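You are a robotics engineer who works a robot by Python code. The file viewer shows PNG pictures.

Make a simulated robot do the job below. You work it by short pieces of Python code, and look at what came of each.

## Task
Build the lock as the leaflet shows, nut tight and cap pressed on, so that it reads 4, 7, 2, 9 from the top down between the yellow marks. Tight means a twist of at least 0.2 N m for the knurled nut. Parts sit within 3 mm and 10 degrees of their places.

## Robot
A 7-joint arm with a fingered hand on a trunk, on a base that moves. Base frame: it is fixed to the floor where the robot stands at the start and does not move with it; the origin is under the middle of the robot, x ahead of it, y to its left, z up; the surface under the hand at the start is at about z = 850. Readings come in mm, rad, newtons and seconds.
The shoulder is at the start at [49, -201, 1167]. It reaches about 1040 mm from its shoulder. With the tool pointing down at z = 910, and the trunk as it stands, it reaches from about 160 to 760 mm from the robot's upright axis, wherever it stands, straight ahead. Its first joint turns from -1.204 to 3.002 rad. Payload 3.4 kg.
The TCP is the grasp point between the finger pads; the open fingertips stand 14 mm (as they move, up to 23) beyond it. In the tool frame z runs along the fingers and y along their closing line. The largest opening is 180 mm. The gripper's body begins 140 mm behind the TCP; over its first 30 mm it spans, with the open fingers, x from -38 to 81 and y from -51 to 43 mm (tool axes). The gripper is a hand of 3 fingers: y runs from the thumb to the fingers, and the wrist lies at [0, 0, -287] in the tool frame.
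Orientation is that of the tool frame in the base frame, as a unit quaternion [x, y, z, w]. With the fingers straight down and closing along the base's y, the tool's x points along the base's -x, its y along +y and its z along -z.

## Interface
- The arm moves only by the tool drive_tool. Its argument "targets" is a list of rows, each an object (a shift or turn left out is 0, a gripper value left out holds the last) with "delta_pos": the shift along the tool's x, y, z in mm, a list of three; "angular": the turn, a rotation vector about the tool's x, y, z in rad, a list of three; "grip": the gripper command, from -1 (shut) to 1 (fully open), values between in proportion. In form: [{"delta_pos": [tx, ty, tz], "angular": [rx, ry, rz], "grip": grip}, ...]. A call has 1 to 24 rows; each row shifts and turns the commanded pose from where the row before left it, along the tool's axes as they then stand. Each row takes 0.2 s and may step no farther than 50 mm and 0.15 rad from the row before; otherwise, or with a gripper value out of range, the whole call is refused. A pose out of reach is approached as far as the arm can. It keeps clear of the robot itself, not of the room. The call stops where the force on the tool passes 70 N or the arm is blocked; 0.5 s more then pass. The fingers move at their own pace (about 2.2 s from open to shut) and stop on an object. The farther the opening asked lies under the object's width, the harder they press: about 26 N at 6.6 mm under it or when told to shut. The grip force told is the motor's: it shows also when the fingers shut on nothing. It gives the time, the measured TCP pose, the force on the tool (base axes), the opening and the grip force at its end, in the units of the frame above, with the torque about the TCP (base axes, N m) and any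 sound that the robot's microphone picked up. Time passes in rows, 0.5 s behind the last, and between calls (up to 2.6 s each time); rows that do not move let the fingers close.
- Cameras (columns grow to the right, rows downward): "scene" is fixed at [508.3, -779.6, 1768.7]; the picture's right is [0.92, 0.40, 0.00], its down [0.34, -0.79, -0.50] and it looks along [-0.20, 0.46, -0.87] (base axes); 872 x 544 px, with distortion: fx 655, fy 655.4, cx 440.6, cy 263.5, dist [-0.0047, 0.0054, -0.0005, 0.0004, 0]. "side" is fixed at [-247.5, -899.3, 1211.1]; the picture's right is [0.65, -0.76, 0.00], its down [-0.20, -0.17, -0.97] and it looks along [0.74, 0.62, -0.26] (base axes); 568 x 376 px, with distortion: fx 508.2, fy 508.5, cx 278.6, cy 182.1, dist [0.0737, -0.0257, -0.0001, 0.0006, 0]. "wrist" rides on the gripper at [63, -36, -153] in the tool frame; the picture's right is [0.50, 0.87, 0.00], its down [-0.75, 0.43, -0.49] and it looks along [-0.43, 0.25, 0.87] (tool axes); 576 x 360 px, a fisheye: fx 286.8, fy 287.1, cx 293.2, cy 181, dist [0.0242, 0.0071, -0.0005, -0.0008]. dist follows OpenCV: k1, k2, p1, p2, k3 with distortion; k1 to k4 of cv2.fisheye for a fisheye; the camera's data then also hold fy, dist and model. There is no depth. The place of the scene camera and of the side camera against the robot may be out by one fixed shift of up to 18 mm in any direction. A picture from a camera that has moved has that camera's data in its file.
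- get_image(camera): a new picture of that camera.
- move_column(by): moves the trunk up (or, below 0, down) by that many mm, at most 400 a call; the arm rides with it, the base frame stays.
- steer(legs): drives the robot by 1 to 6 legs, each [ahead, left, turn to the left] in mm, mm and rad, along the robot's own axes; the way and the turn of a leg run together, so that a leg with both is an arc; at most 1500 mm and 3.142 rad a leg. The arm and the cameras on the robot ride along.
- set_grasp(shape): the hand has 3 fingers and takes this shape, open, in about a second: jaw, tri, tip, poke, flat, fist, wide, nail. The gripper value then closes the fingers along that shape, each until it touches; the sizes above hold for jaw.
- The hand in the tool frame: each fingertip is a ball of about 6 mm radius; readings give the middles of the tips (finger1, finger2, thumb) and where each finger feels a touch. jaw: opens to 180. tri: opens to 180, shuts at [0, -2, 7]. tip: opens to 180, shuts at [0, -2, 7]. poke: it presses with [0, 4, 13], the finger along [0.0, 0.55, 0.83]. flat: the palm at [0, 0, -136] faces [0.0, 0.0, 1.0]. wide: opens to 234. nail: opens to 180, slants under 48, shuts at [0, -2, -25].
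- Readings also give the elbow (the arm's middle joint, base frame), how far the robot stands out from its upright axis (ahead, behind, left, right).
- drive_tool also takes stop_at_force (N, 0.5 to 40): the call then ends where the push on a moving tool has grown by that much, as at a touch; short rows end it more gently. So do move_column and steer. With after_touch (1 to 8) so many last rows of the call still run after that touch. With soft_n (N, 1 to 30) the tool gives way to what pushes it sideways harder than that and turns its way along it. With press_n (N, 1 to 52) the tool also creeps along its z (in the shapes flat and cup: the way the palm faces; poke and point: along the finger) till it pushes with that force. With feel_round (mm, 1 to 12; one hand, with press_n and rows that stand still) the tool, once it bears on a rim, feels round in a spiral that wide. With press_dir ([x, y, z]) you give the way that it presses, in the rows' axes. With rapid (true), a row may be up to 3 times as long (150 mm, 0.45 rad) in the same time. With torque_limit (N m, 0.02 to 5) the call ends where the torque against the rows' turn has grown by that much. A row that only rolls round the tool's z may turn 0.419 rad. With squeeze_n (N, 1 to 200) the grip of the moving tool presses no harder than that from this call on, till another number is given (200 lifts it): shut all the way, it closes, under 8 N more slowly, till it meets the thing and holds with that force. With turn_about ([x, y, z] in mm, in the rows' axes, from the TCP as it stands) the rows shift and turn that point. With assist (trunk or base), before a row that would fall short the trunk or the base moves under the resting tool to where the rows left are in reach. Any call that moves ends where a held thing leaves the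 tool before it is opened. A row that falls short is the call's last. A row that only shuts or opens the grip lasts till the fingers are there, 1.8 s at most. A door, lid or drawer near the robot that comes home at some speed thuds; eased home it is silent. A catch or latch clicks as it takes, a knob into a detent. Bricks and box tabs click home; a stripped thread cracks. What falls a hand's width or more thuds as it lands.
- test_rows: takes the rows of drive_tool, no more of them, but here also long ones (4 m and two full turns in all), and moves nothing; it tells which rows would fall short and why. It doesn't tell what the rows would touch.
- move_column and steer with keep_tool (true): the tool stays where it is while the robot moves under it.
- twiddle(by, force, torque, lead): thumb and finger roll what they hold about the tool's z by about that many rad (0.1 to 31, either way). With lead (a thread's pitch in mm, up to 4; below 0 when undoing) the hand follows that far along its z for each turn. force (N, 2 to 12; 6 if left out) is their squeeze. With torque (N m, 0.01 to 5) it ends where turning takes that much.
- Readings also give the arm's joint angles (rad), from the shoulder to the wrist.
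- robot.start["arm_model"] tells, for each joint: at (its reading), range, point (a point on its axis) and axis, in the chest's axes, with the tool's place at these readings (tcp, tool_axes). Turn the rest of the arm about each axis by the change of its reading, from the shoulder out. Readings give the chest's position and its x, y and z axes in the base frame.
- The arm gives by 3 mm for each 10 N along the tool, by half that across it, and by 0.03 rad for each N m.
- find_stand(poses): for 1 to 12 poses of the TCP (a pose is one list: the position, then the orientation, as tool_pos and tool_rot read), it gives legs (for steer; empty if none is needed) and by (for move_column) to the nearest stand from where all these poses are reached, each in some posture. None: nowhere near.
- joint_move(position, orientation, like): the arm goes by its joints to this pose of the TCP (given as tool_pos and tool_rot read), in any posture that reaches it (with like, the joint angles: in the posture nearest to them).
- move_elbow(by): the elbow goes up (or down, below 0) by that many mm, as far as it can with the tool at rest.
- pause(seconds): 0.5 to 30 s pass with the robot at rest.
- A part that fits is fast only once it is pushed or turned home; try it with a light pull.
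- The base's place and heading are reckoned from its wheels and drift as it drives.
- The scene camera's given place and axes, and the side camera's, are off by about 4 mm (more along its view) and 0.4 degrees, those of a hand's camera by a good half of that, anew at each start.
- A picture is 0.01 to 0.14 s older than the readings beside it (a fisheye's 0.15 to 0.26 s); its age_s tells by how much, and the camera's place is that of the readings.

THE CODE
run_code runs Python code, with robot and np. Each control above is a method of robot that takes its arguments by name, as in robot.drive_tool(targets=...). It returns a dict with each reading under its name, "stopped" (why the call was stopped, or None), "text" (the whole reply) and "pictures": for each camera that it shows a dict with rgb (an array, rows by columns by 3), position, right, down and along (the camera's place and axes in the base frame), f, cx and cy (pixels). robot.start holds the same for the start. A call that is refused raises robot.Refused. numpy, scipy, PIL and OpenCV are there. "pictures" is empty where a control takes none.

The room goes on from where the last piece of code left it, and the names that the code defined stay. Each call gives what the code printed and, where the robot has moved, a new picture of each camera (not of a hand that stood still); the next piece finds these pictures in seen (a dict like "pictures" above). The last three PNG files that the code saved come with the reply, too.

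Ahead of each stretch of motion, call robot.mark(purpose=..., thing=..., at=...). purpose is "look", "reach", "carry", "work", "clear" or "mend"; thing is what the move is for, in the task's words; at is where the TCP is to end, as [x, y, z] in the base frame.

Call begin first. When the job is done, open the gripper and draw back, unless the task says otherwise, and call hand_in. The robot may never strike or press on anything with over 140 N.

Request:
begin()

```text
The code runs in /workdir/runs/start0.
time: 0.0
tool_pos: [386.9, -130.6, 1174.0]
tool_rot: [0.001, 1.0, 0.001, 0.0]
wrist_force: [-0.2, 0.9, -0.6]
torque: [-0.02, 0.0, -0.02]
opening: 179.9
grasp_force: 0.0
shape: jaw
fingertips: [[82.6, 47.9, 7.2], [-83.1, 48.7, 7.5], [0.0, -96.2, 6.7]]
joint angles: [2.086, 0.74, -1.281, 1.847, -1.079, 2.009, 2.836]
elbow: [324.6, -438.7, 1301.4]
trunk travel left (down, up): [-275.0, 267.0]
robot x, y, heading: [-0.5, 0.9, 0.001]
stands out: [500.0, 255.0, 237.0, 521.0]
chest position: [32.7, -6.1, 1168.6]
chest axes: [[0.9951, 0.0004, -0.0989], [0.0, 1.0, 0.004], [0.0989, -0.004, 0.9951]]
at 0 s; pictures: scene, wrist, side
```

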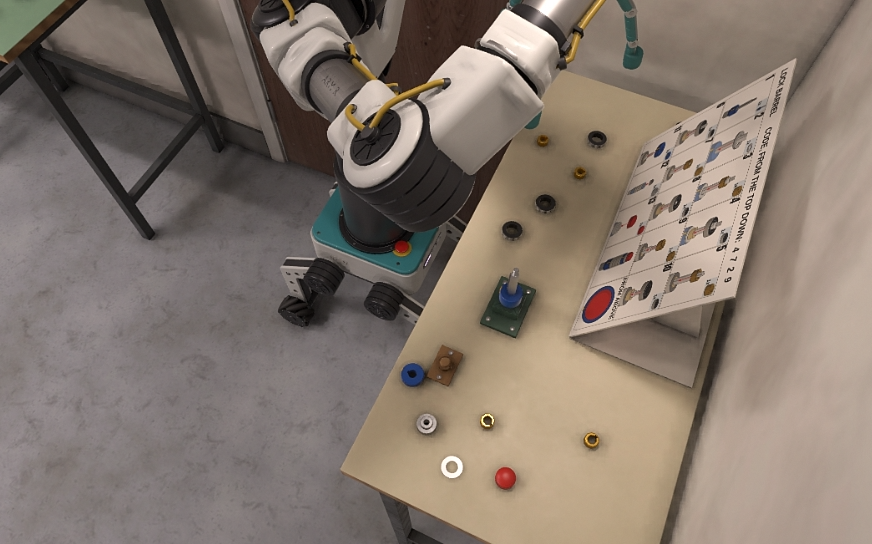

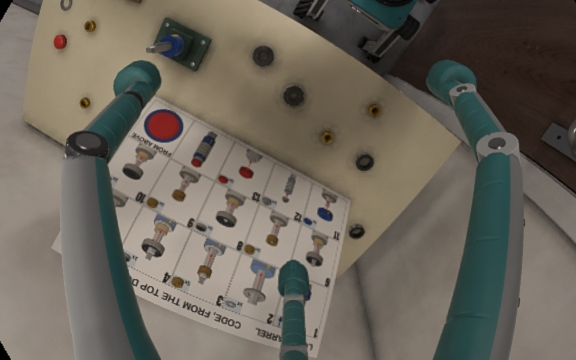

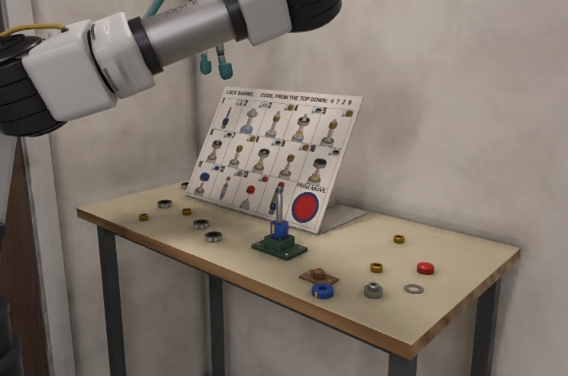

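```python
import cv2, numpy as np
from PIL import Image
print(robot.start.keys())
print(robot.start['arm_model'])
P=robot.start['pictures']
for k,v in P.items():
    print(k,{a:(b if a!='rgb' else b.shape) for a,b in v.items()})
def crop(img,box,s,name):
    x0,y0,x1,y1=box
    c=img[y0:y1,x0:x1]
    c=cv2.resize(c,None,fx=s,fy=s,interpolation=cv2.INTER_CUBIC)
    Image.fromarray(c).save(name)
crop(P['scene']['rgb'],(560,40,810,350),4,'a.png')
crop(P['side']['rgb'],(180,75,380,245),6,'b.png')
crop(P['wrist']['rgb'],(40,80,370,360),4,'c.png')
```

```text
dict_keys(['stopped', 'text', 'time', 'tool_pos', 'tool_rot', 'wrist_force', 'torque', 'opening', 'grasp_force', 'shape', 'fingertips', 'joint angles', 'elbow', 'trunk travel left (down, up)', 'robot x, y, heading', 'stands out', 'chest position', 'chest axes', 'pictures', 'arm_model'])
{'at': [2.08549, 0.7395, -1.28142, 1.84603, -1.07809, 2.0087, 2.83564], 'range': [[-1.15192, 2.96706], [-0.40143, 2.56563], [-2.56563, 2.56563], [0.03491, 2.51327], [-2.86234, 2.86234], [-2.00713, 2.00713], [-3.00197, 3.00197]], 'point': [[16.2, -121.4, 0.8], [16.2, -196.3, 1.1], [90.3, -274.0, 43.6], [276.6, -432.4, 161.0], [326.2, -348.5, 227.7], [318.9, -119.2, 328.3], [324.4, -119.6, 273.6]], 'axis': [[-0.0004, -1.0, 0.004], [0.495, -0.0036, -0.8689], [0.6417, -0.6727, 0.3683], [-0.6416, -0.2077, 0.7384], [0.23, 0.8663, 0.4435], [-0.9482, 0.3021, -0.0983], [0.1009, -0.0069, -0.9949]], 'slides': [False, False, False, False, False, False, False], 'tcp': [347.9, -121.2, 42.6], 'tool_axes': [[-0.9949, 0.0009, -0.101], [0.0016, 1.0, -0.0068], [0.1009, -0.0069, -0.9949]]}
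scene {'position': array([ 508.3, -779.6, 1768.7]), 'right': array([0.9177, 0.3972, 0.    ]), 'down': array([ 0.3437, -0.7941, -0.5013]), 'along': array([-0.1991,  0.4601, -0.8653]), 'f': 655.0, 'cx': 440.6, 'cy': 263.5, 'fy': 655.4, 'dist': array([-0.0047,  0.0054, -0.0005,  0.0004,  0.    ]), 'model': 'radial', 'age_s': 0.065, 'rgb': (544, 872, 3)}
wrist {'position': array([ 322.8, -167.8, 1326.2]), 'right': array([-0.4997,  0.8662,  0.0009]), 'down': array([0.7536, 0.4344, 0.4935]), 'along': array([ 0.4271,  0.2473, -0.8698]), 'f': 286.8, 'cx': 293.2, 'cy': 181.0, 'fy': 287.1, 'dist': array([ 0.0242,  0.0071, -0.0005, -0.0008]), 'model': 'fisheye', 'age_s': 0.17, 'rgb': (360, 576, 3)}
side {'position': array([-247.5, -899.3, 1211.1]), 'right': array([ 0.6462, -0.7632,  0.    ]), 'down': array([-0.1984, -0.168 , -0.9656]), 'along': array([ 0.7369,  0.624 , -0.2599]), 'f': 508.2, 'cx': 278.6, 'cy': 182.1, 'fy': 508.5, 'dist': array([ 0.0737, -0.0257, -0.0001,  0.0006,  0.    ]), 'model': 'radial', 'age_s': 0.058, 'rgb': (376, 568, 3)}
at 0 s; pictures: a.png, b.png, c.png
```

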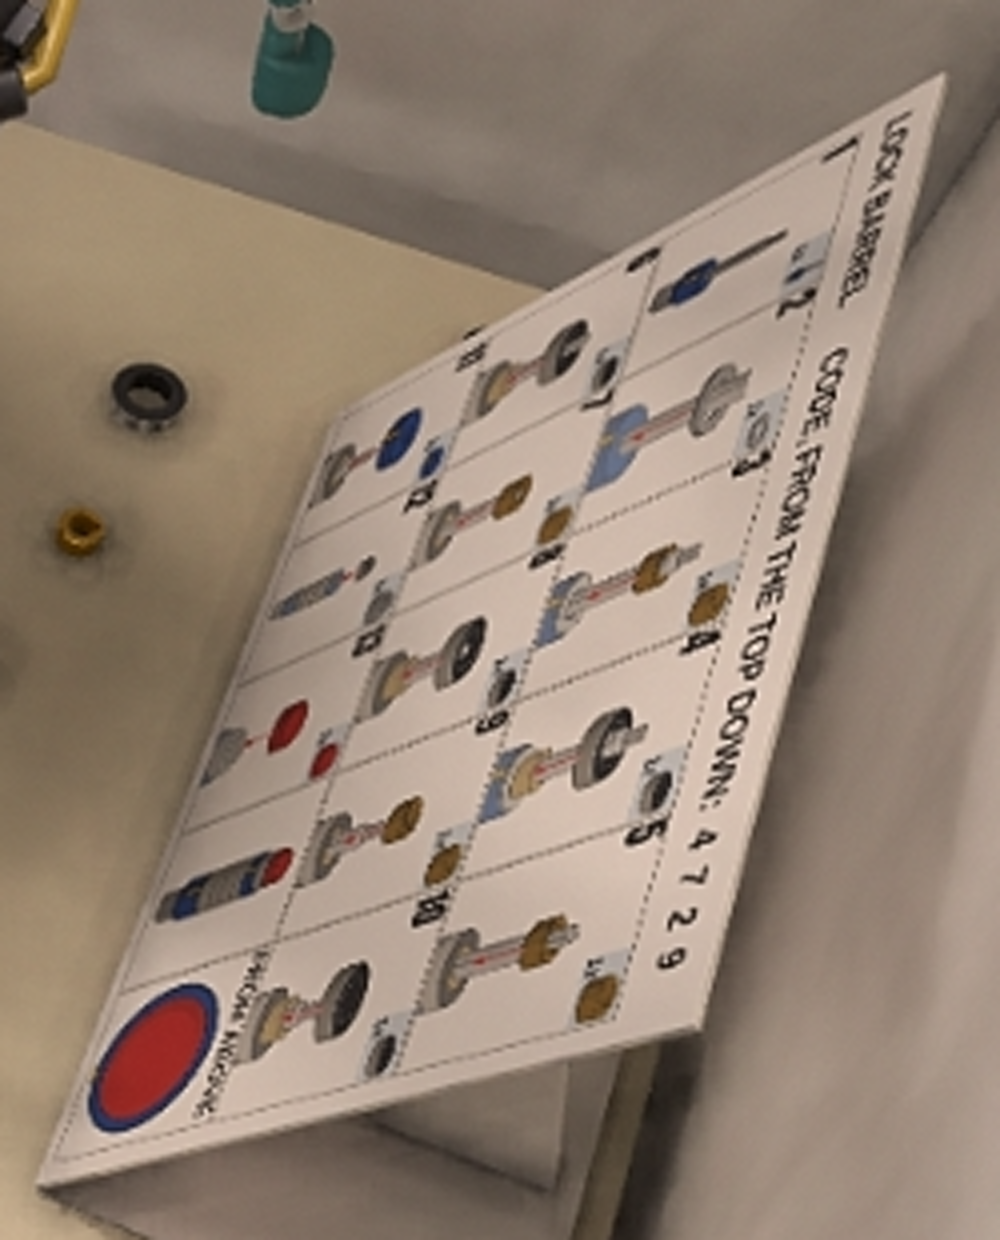

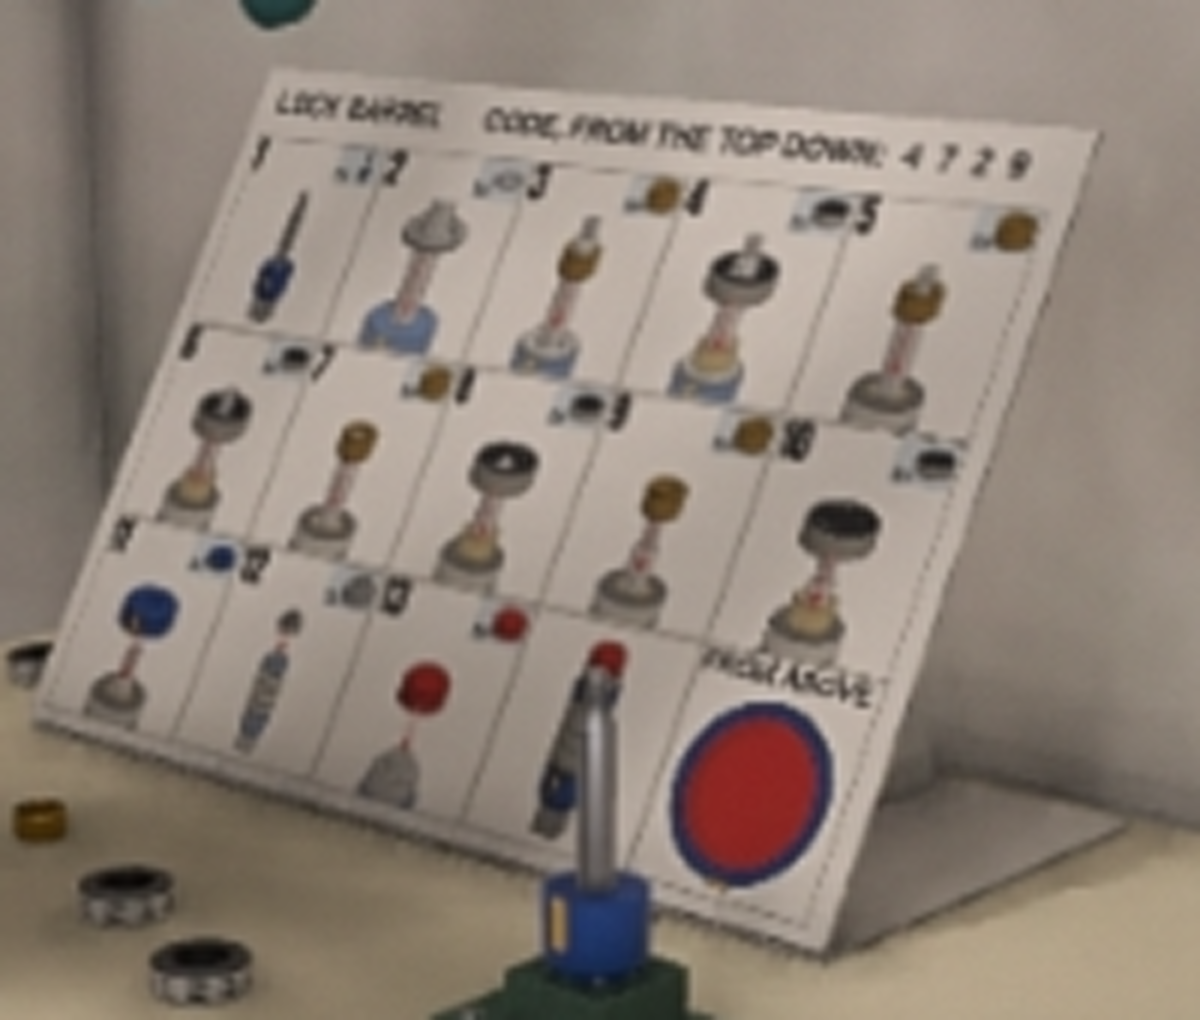

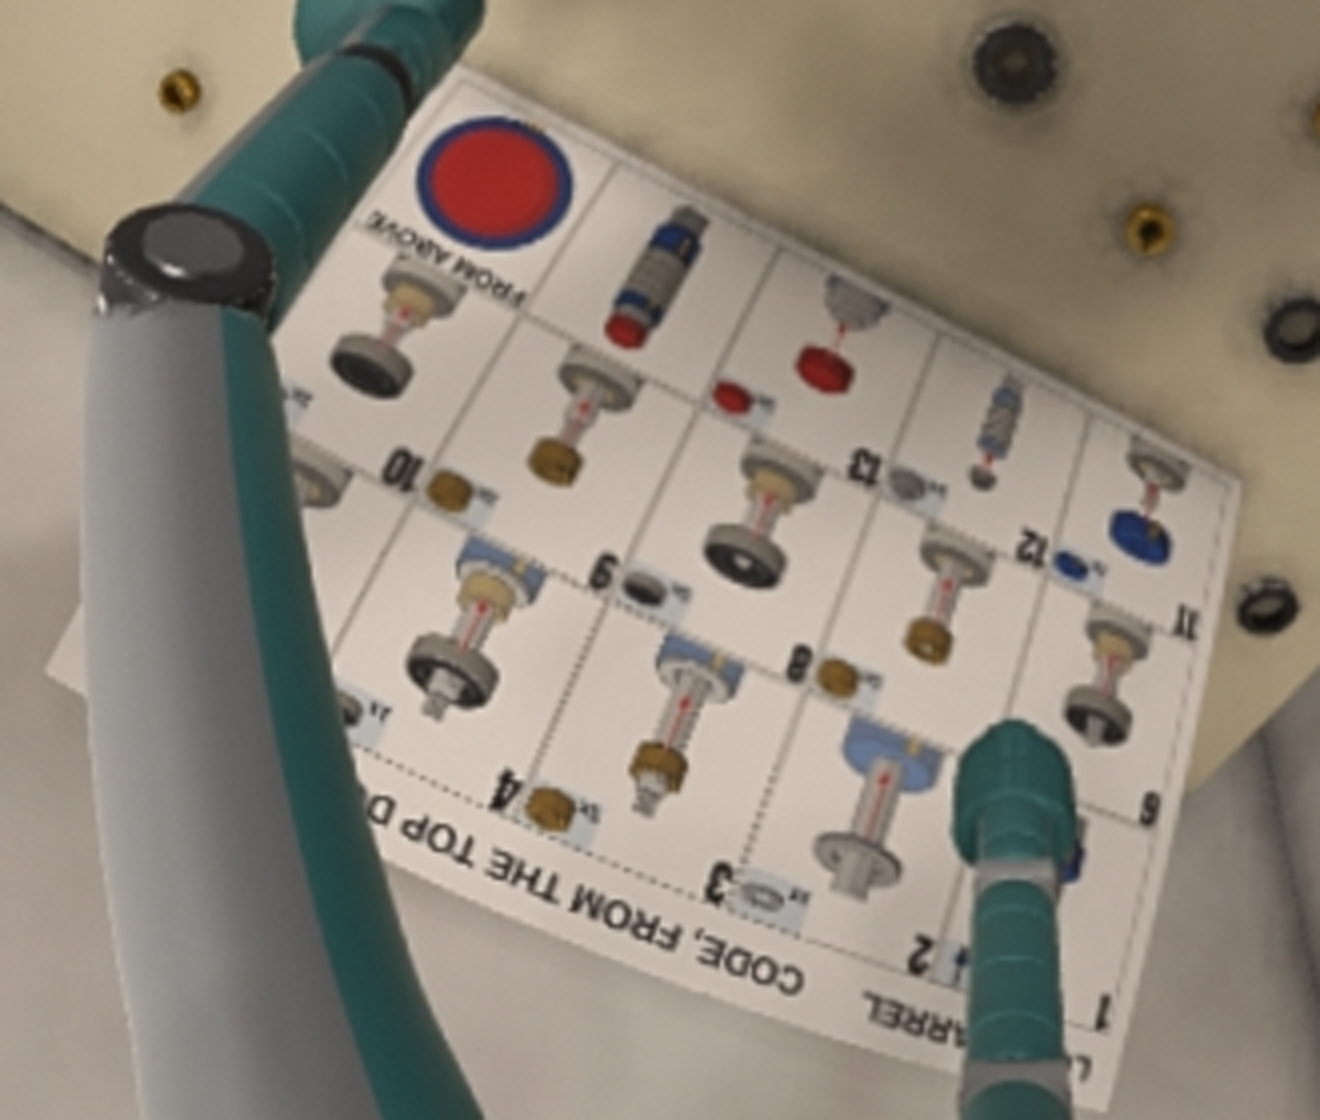

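```python
def avg(cam,n=8):
    ims=[];
    for i in range(n):
        r=robot.get_image(camera=cam)
        p=r['pictures'][cam]
        ims.append(p['rgb'].astype(np.float32))
    q=dict(p); q['rgb']=np.clip(np.mean(ims,0)+.5,0,255).astype(np.uint8); q['fl']=np.mean(ims,0)
    q['sd']=np.std(ims,0).mean()
    return q
S0=avg('scene');D0=avg('side');W0=avg('wrist')
print(S0['sd'],D0['sd'],W0['sd'])
def crop(img,box,s,name=None,interp=cv2.INTER_LANCZOS4):
    x0,y0,x1,y1=box
    c=img[max(y0,0):y1,max(x0,0):x1]
    c=cv2.resize(c,None,fx=s,fy=s,interpolation=interp)
    if name: Image.fromarray(c).save(name)
    return c
crop(S0['rgb'],(385,255,625,505),5,'a.png')
crop(D0['rgb'],(240,175,450,315),7,'b.png')
crop(S0['rgb'],(485,115,625,255),8,'c.png')
print(robot.get_image(camera='scene')['text'])
```

```text
0.7309169 0.7039666 4.9888415
taken
at 0 s; pictures: a.png, b.png, c.png
```

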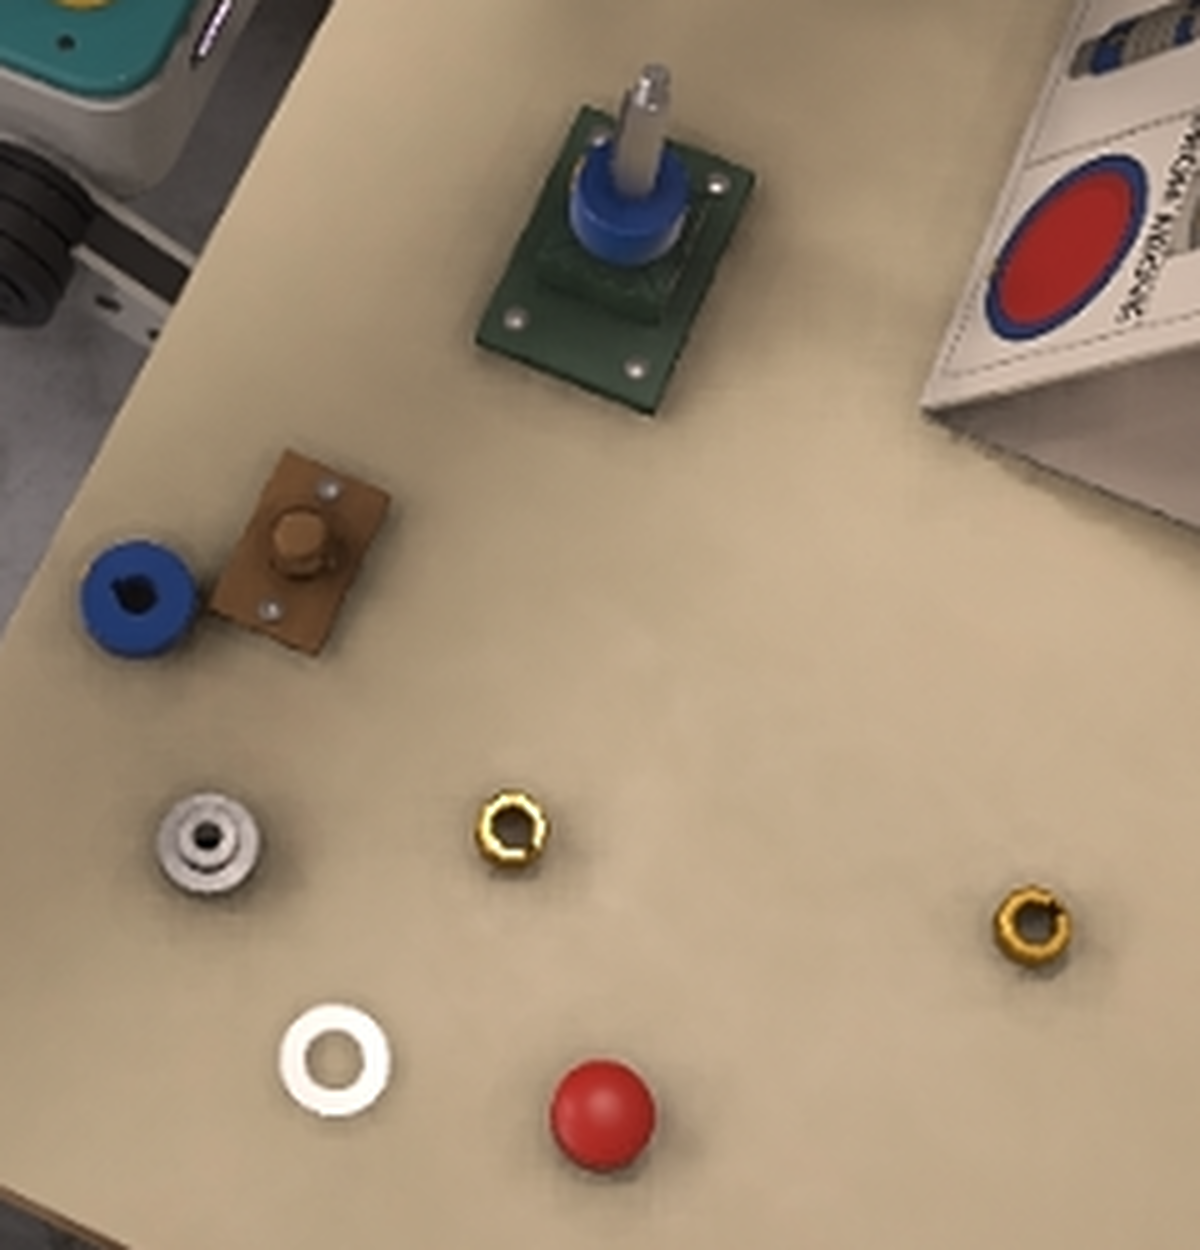

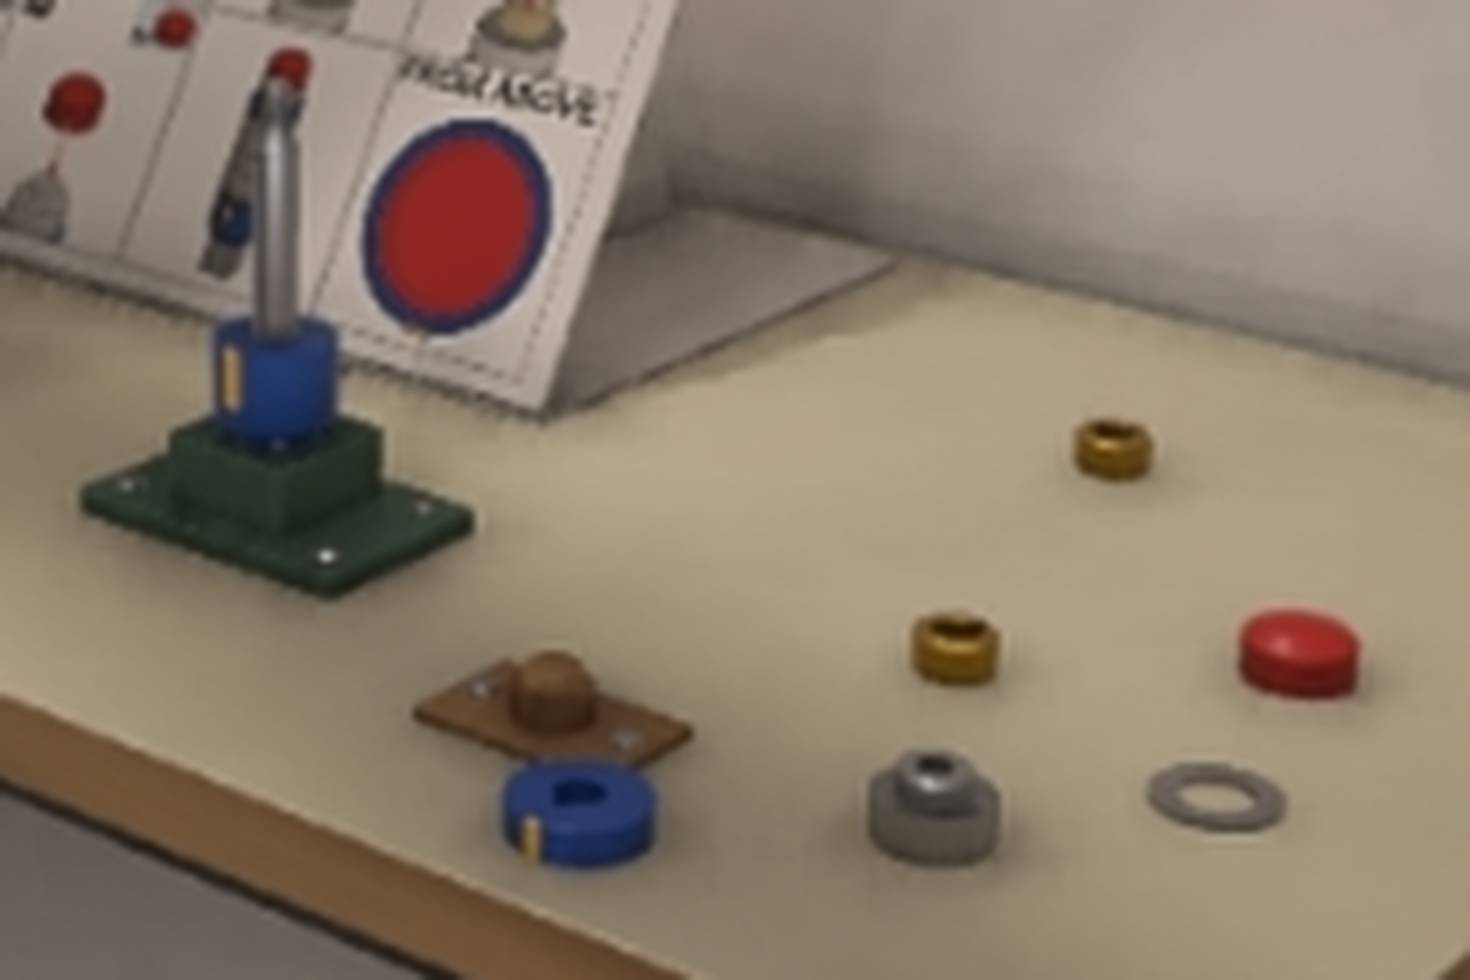

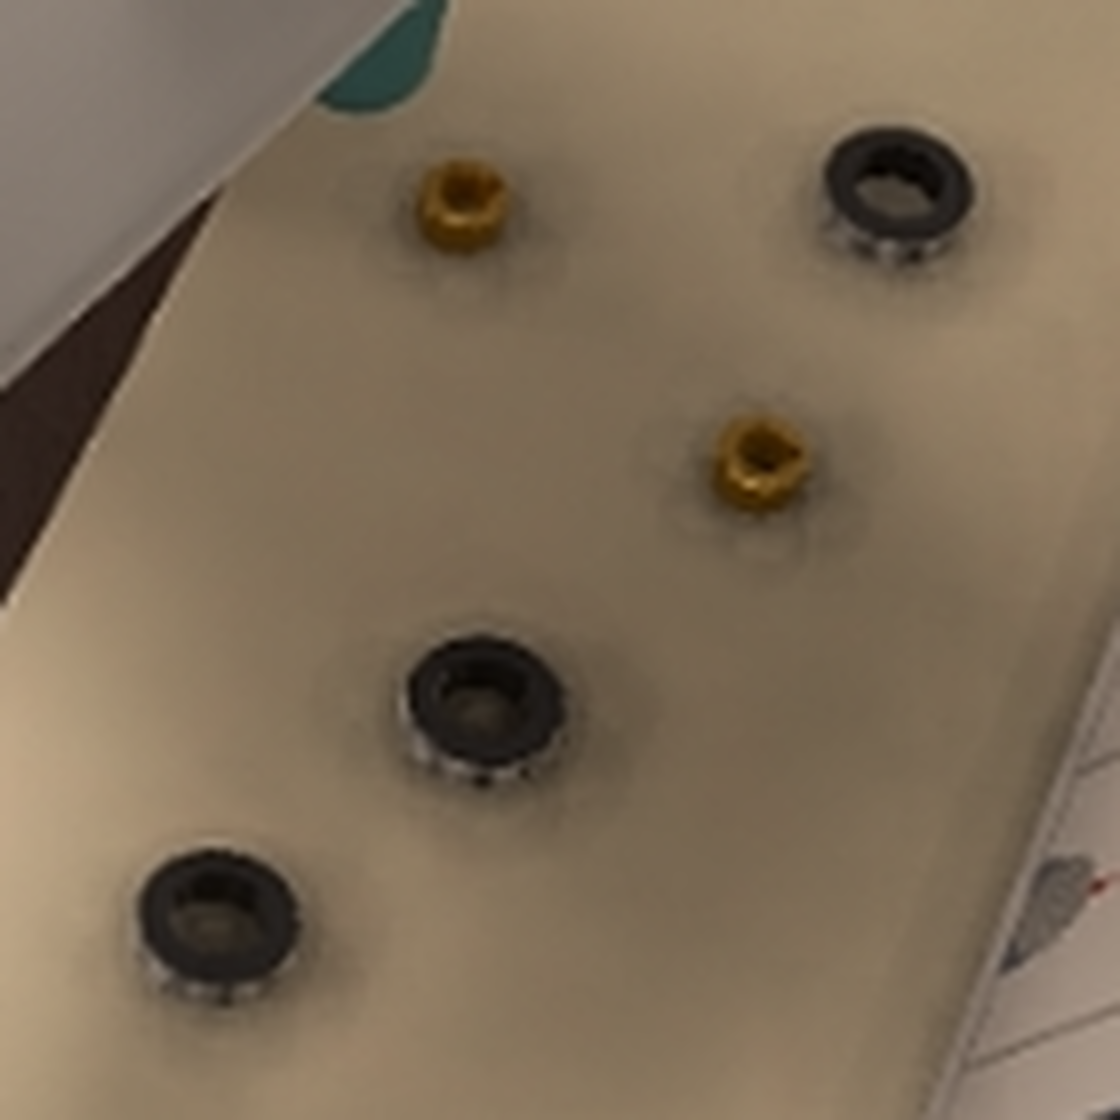

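```python
from scipy.spatial.transform import Rotation as Rot
def camR(c): 
    R=np.array([c['right'],c['down'],c['along']],float)
    u,s,vt=np.linalg.svd(R); return u@vt
def K(c): return np.array([[c['f'],0,c['cx']],[0,c.get('fy',c['f']),c['cy']],[0,0,1.]])
def proj(c,X):
    X=np.atleast_2d(np.array(X,float)); Y=(X-c['position'])@camR(c).T
    if c['model']=='fisheye':
        r=np.hypot(Y[:,0],Y[:,1]); th=np.arctan2(r,Y[:,2]); k=c['dist']
        td=th*(1+k[0]*th**2+k[1]*th**4+k[2]*th**6+k[3]*th**8)
        s=td/np.maximum(r,1e-9)
        return np.c_[c['f']*Y[:,0]*s+c['cx'],c['fy']*Y[:,1]*s+c['cy']]
    x=Y[:,0]/Y[:,2];y=Y[:,1]/Y[:,2];k1,k2,p1,p2,k3=c['dist'];r2=x*x+y*y
    d=1+k1*r2+k2*r2**2+k3*r2**3
    xd=x*d+2*p1*x*y+p2*(r2+2*x*x); yd=y*d+p1*(r2+2*y*y)+2*p2*x*y
    return np.c_[c['f']*xd+c['cx'],c['fy']*yd+c['cy']]
def ray(c,uv):
    uv=np.array(uv,float).reshape(-1,1,2)
    if c['model']=='fisheye':
        xd=(uv[:,0,0]-c['cx'])/c['f'];yd=(uv[:,0,1]-c['cy'])/c['fy'];td=np.hypot(xd,yd);th=td.copy();k=c['dist']
        for i in range(20): th=td/(1+k[0]*th**2+k[1]*th**4+k[2]*th**6+k[3]*th**8)
        s=np.sin(th)/np.maximum(td,1e-9)
        d=np.c_[xd*s,yd*s,np.cos(th)]
    else:
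        n=cv2.undistortPoints(uv,K(c),np.array(c['dist'],float))[:,0]
        d=np.c_[n,np.ones(len(n))]; d/=np.linalg.norm(d,axis=1)[:,None]
    return d@camR(c)
def onz(c,uv,z):
    d=ray(c,uv); t=(z-c['position'][2])/d[:,2]
    o=c['position']+d*t[:,None]
    return o[0] if len(o)==1 else o
def tri(obs):
    A=np.zeros((3,3));b=np.zeros(3);L=[]
    for c,uv in obs:
        d=ray(c,uv)[0];M=np.eye(3)-np.outer(d,d);A+=M;b+=M@c['position'];L.append((M,c['position']))
    X=np.linalg.solve(A,b)
    return X,[round(float(np.linalg.norm(M@(X-p))),1) for M,p in L]
def up(px,box,s): return (box[0]+(px[0]+.5)/s-.5, box[1]+(px[1]+.5)/s-.5)
np.set_printoptions(precision=2,suppress=True,linewidth=150)
bs=(385,255);bd=(240,175)
pairs={'washer':((335,1060),(1217,796)),'nut top':((207,835),(935,764)),'collar top':((137,595),(579,791)),'cap top':((603,1110),(1299,632)),'sl1':((513,825),(956,627)),'sl2':((1033,922),(1114,431)),'tip':((654,76),(282,82)),'scr1':((514,318),(326,555)),'scr2':((636,369),(424,509)),'post':((300,534),(553,662))}
for k,(a,b) in pairs.items():
    print(k,tri([(S0,up(a,bs,5)),(D0,up(b,bd,7))]))
def warp(c,O,U,V,w,h,s,img=None):
    u,v=np.meshgrid(np.arange(int(w*s))/s,np.arange(int(h*s))/s)
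    X=np.array(O)+u.reshape(-1,1)*np.array(U)+v.reshape(-1,1)*np.array(V)
    p=proj(c,X).astype(np.float32)
    return cv2.remap(c['rgb'] if img is None else img,p[:,0].reshape(u.shape),p[:,1].reshape(u.shape),cv2.INTER_LANCZOS4)
bs2=(560,40);bd2=(180,75)
TL=tri([(S0,up((944,73),bs2,4)),(D0,up((272,70),bd2,6))]);TR=tri([(S0,up((699,1026),bs2,4)),(D0,up((1103,130),bd2,6))])
BR=tri([(S0,up((40,1186),bs2,4)),(D0,up((826,955),bd2,6))]);BL=tri([(S0,up((336,412),bs2,4)),(D0,up((30,718),bd2,6))])
print(TL,TR,BR,BL)
TL,TR,BR,BL=TL[0],TR[0],BR[0],BL[0]
w=np.linalg.norm(TR-TL);h=np.linalg.norm(BR-TR);print(w,h)
for c,n in((S0,'a.png'),(W0,'b.png'),(D0,'c.png')):
    Image.fromarray(warp(c,TL,(TR-TL)/w,(BR-TR)/h,w,h,4)).save(n)
```

```text
washer (array([ 440.21, -585.35,  846.11]), [5.1, 5.1])
nut top (array([ 384.63, -546.01,  862.  ]), [5.1, 5.1])
collar top (array([ 335.92, -486.81,  854.85]), [5.0, 5.0])
cap top (array([ 512.64, -570.7 ,  856.19]), [4.9, 4.9])
sl1 (array([ 462.01, -507.42,  856.28]), [5.0, 5.0])
sl2 (array([ 604.74, -475.18,  856.2 ]), [4.7, 4.7])
tip (array([ 426.86, -325.94,  967.39]), [4.7, 4.7])
scr1 (array([ 404.9 , -358.47,  852.53]), [5.3, 5.3])
scr2 (array([ 445.08, -359.31,  852.51]), [4.9, 4.9])
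post (array([ 373.38, -452.74,  861.89]), [4.9, 4.9])
(array([ 686.95,   77.9 , 1108.81]), [2.9, 2.9]) (array([ 679.65, -340.31, 1109.39]), [3.7, 3.7]) (array([ 530.31, -335.48,  848.77]), [5.6, 5.6]) (array([536.94,  80.99, 850.7 ]), [5.1, 5.1])
418.2698817505106 300.40616677811664
at 0 s; pictures: a.png, b.png, c.png
```

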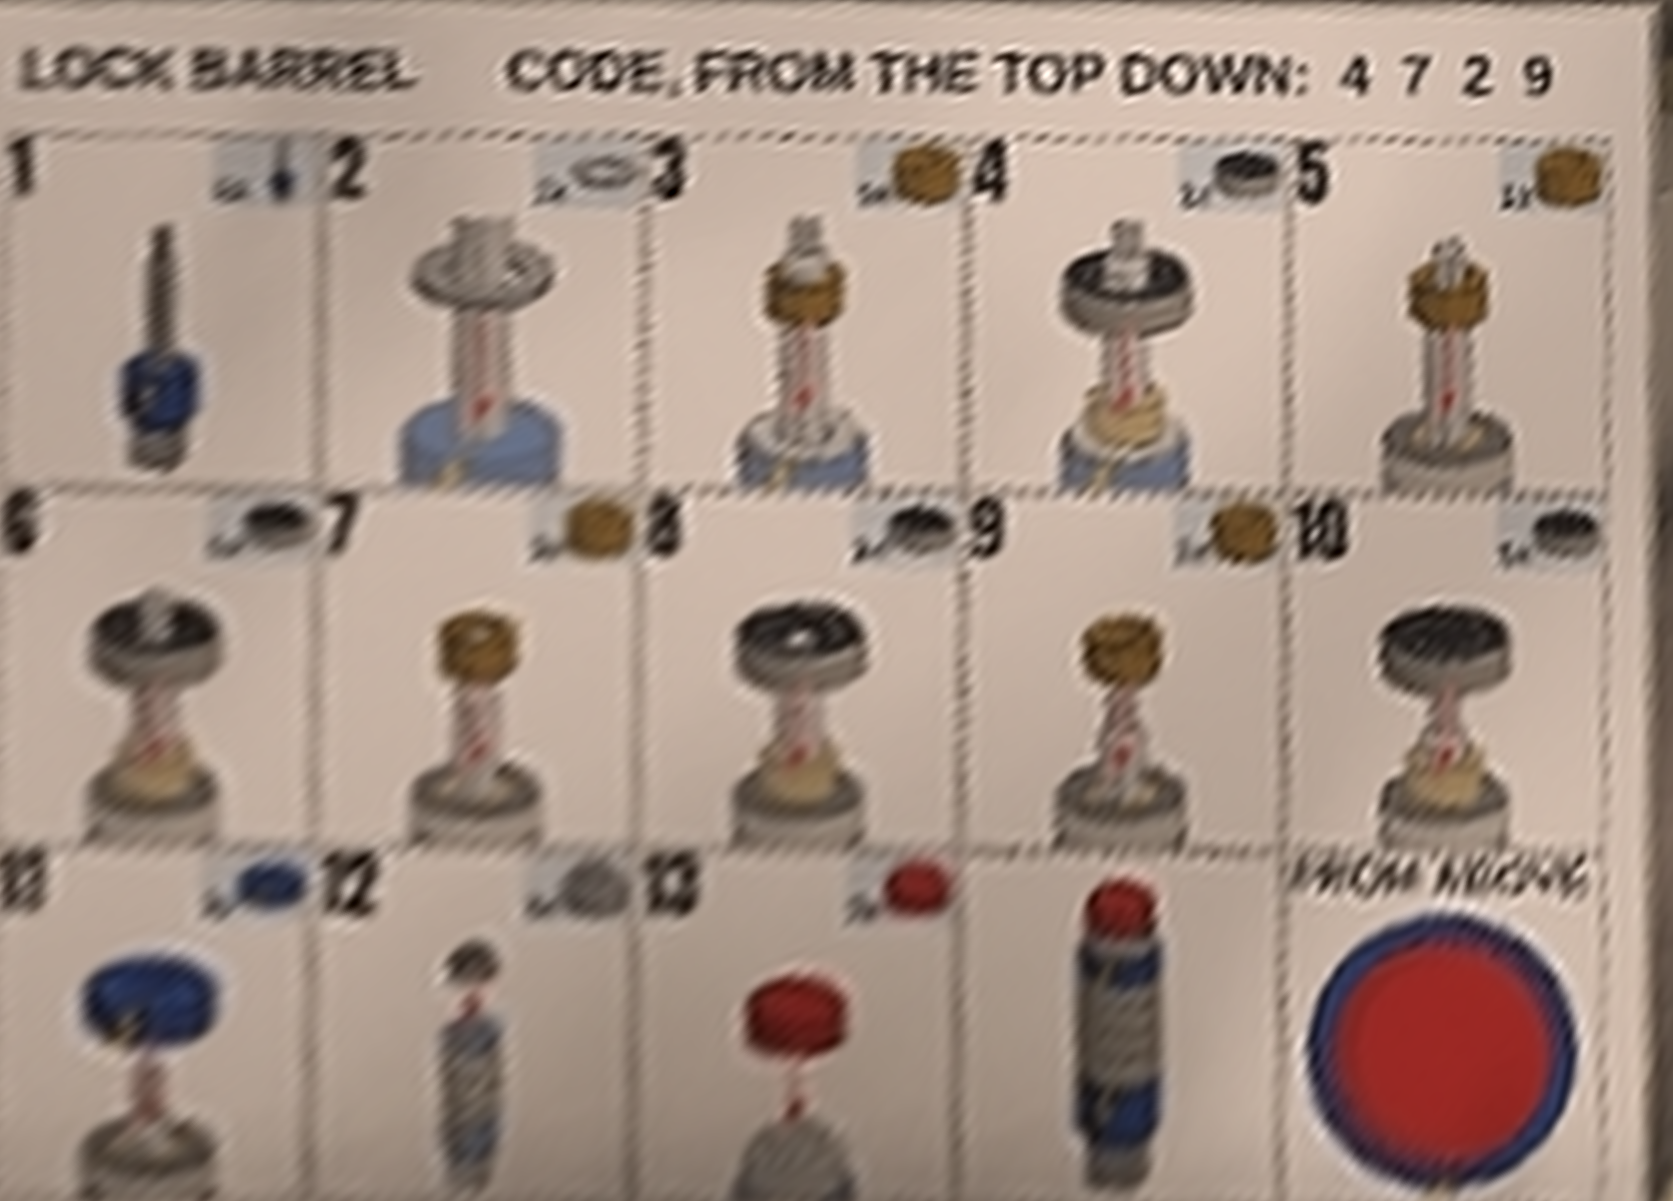

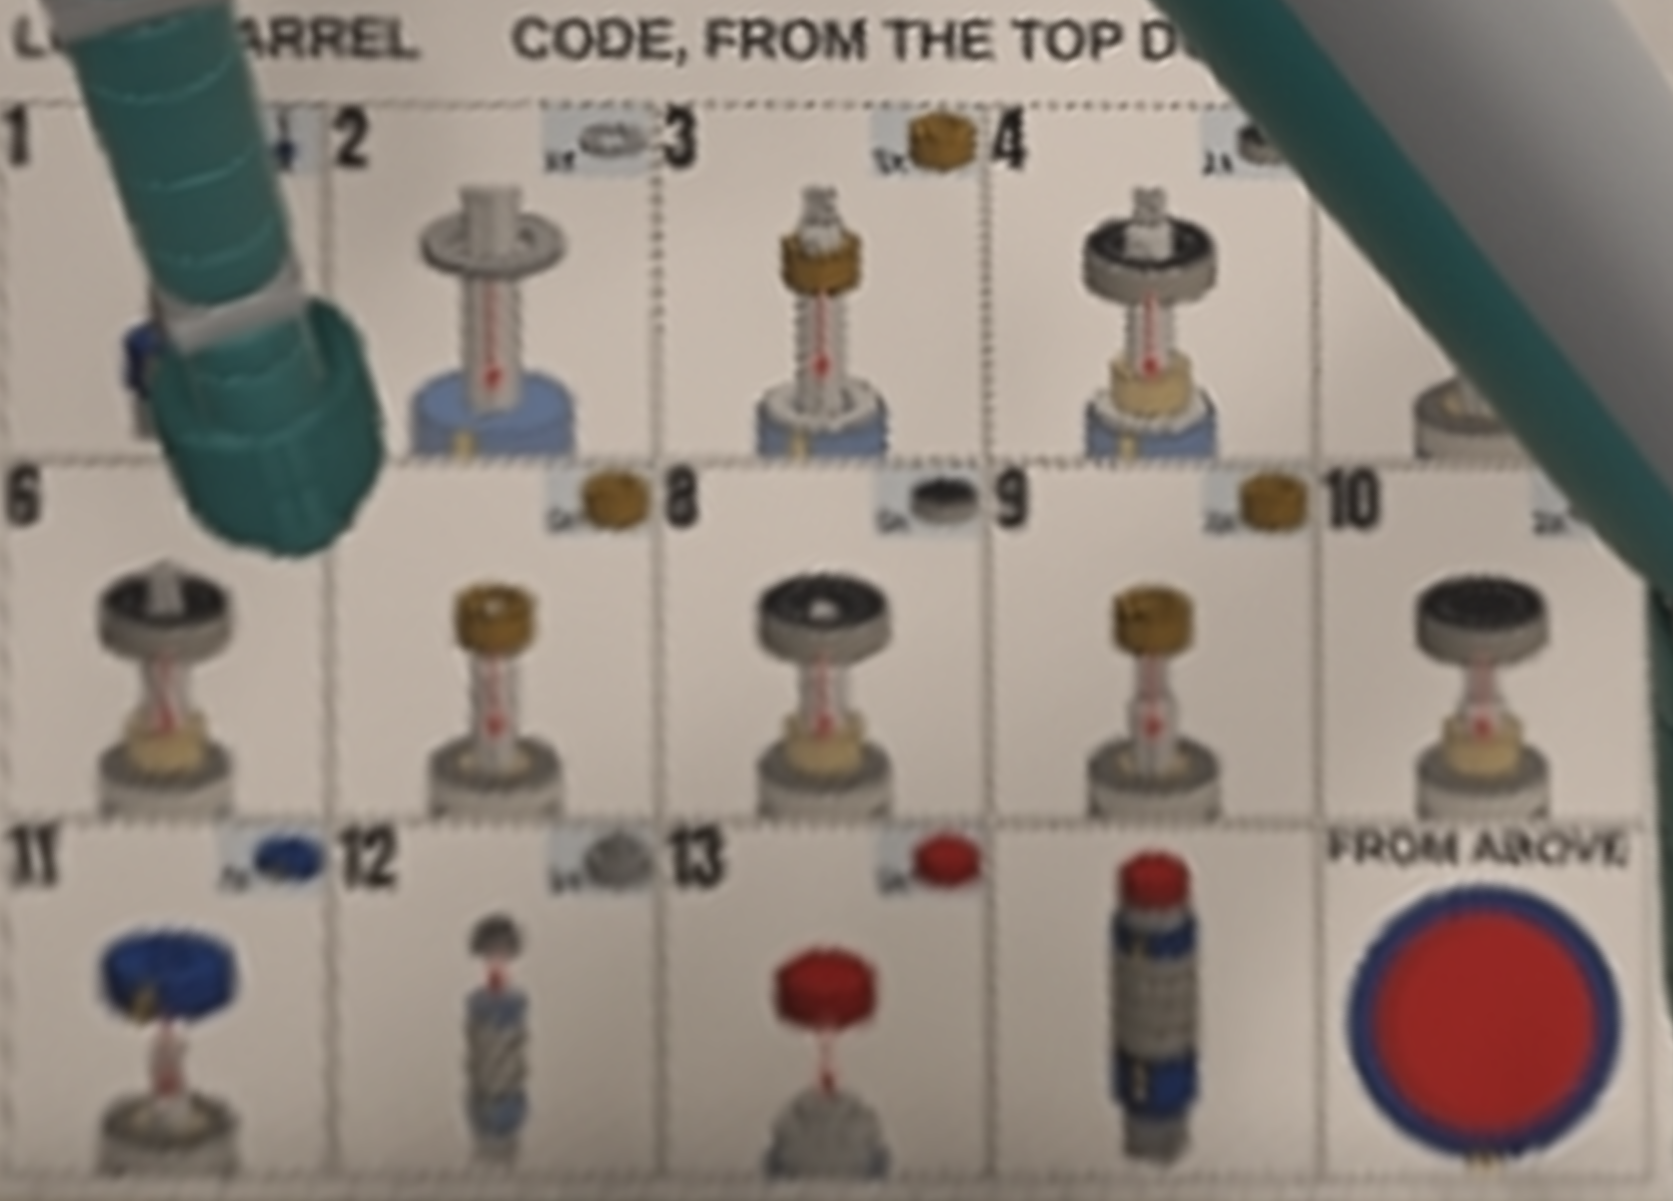

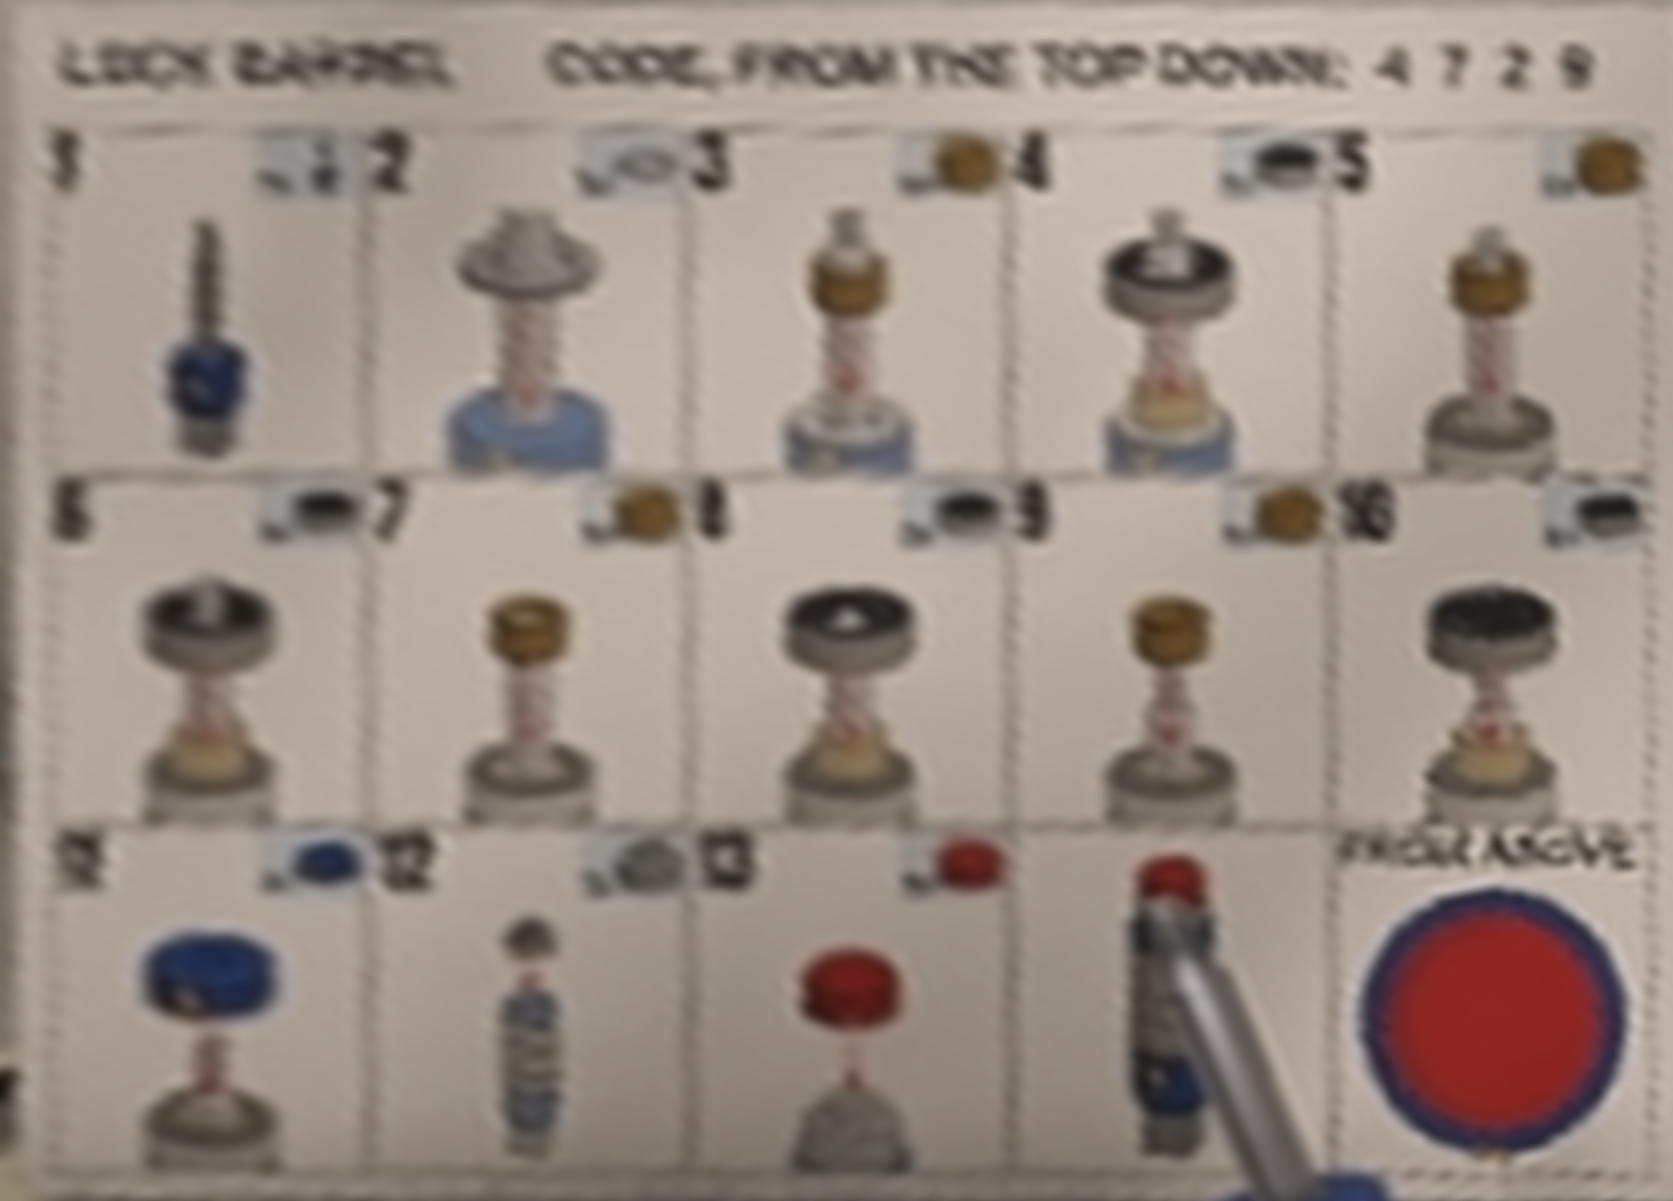

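```python
crop(W0['rgb'],(40,0,240,120),7,'a.png')
crop(W0['rgb'],(235,30,405,250),6,'b.png')
crop(D0['rgb'],(125,170,245,255),11,'c.png')
print([m for m in dir(robot) if not m.startswith('_')])
```

```text
['Refused', 'start']
at 0 s; pictures: a.png, b.png, c.png
```

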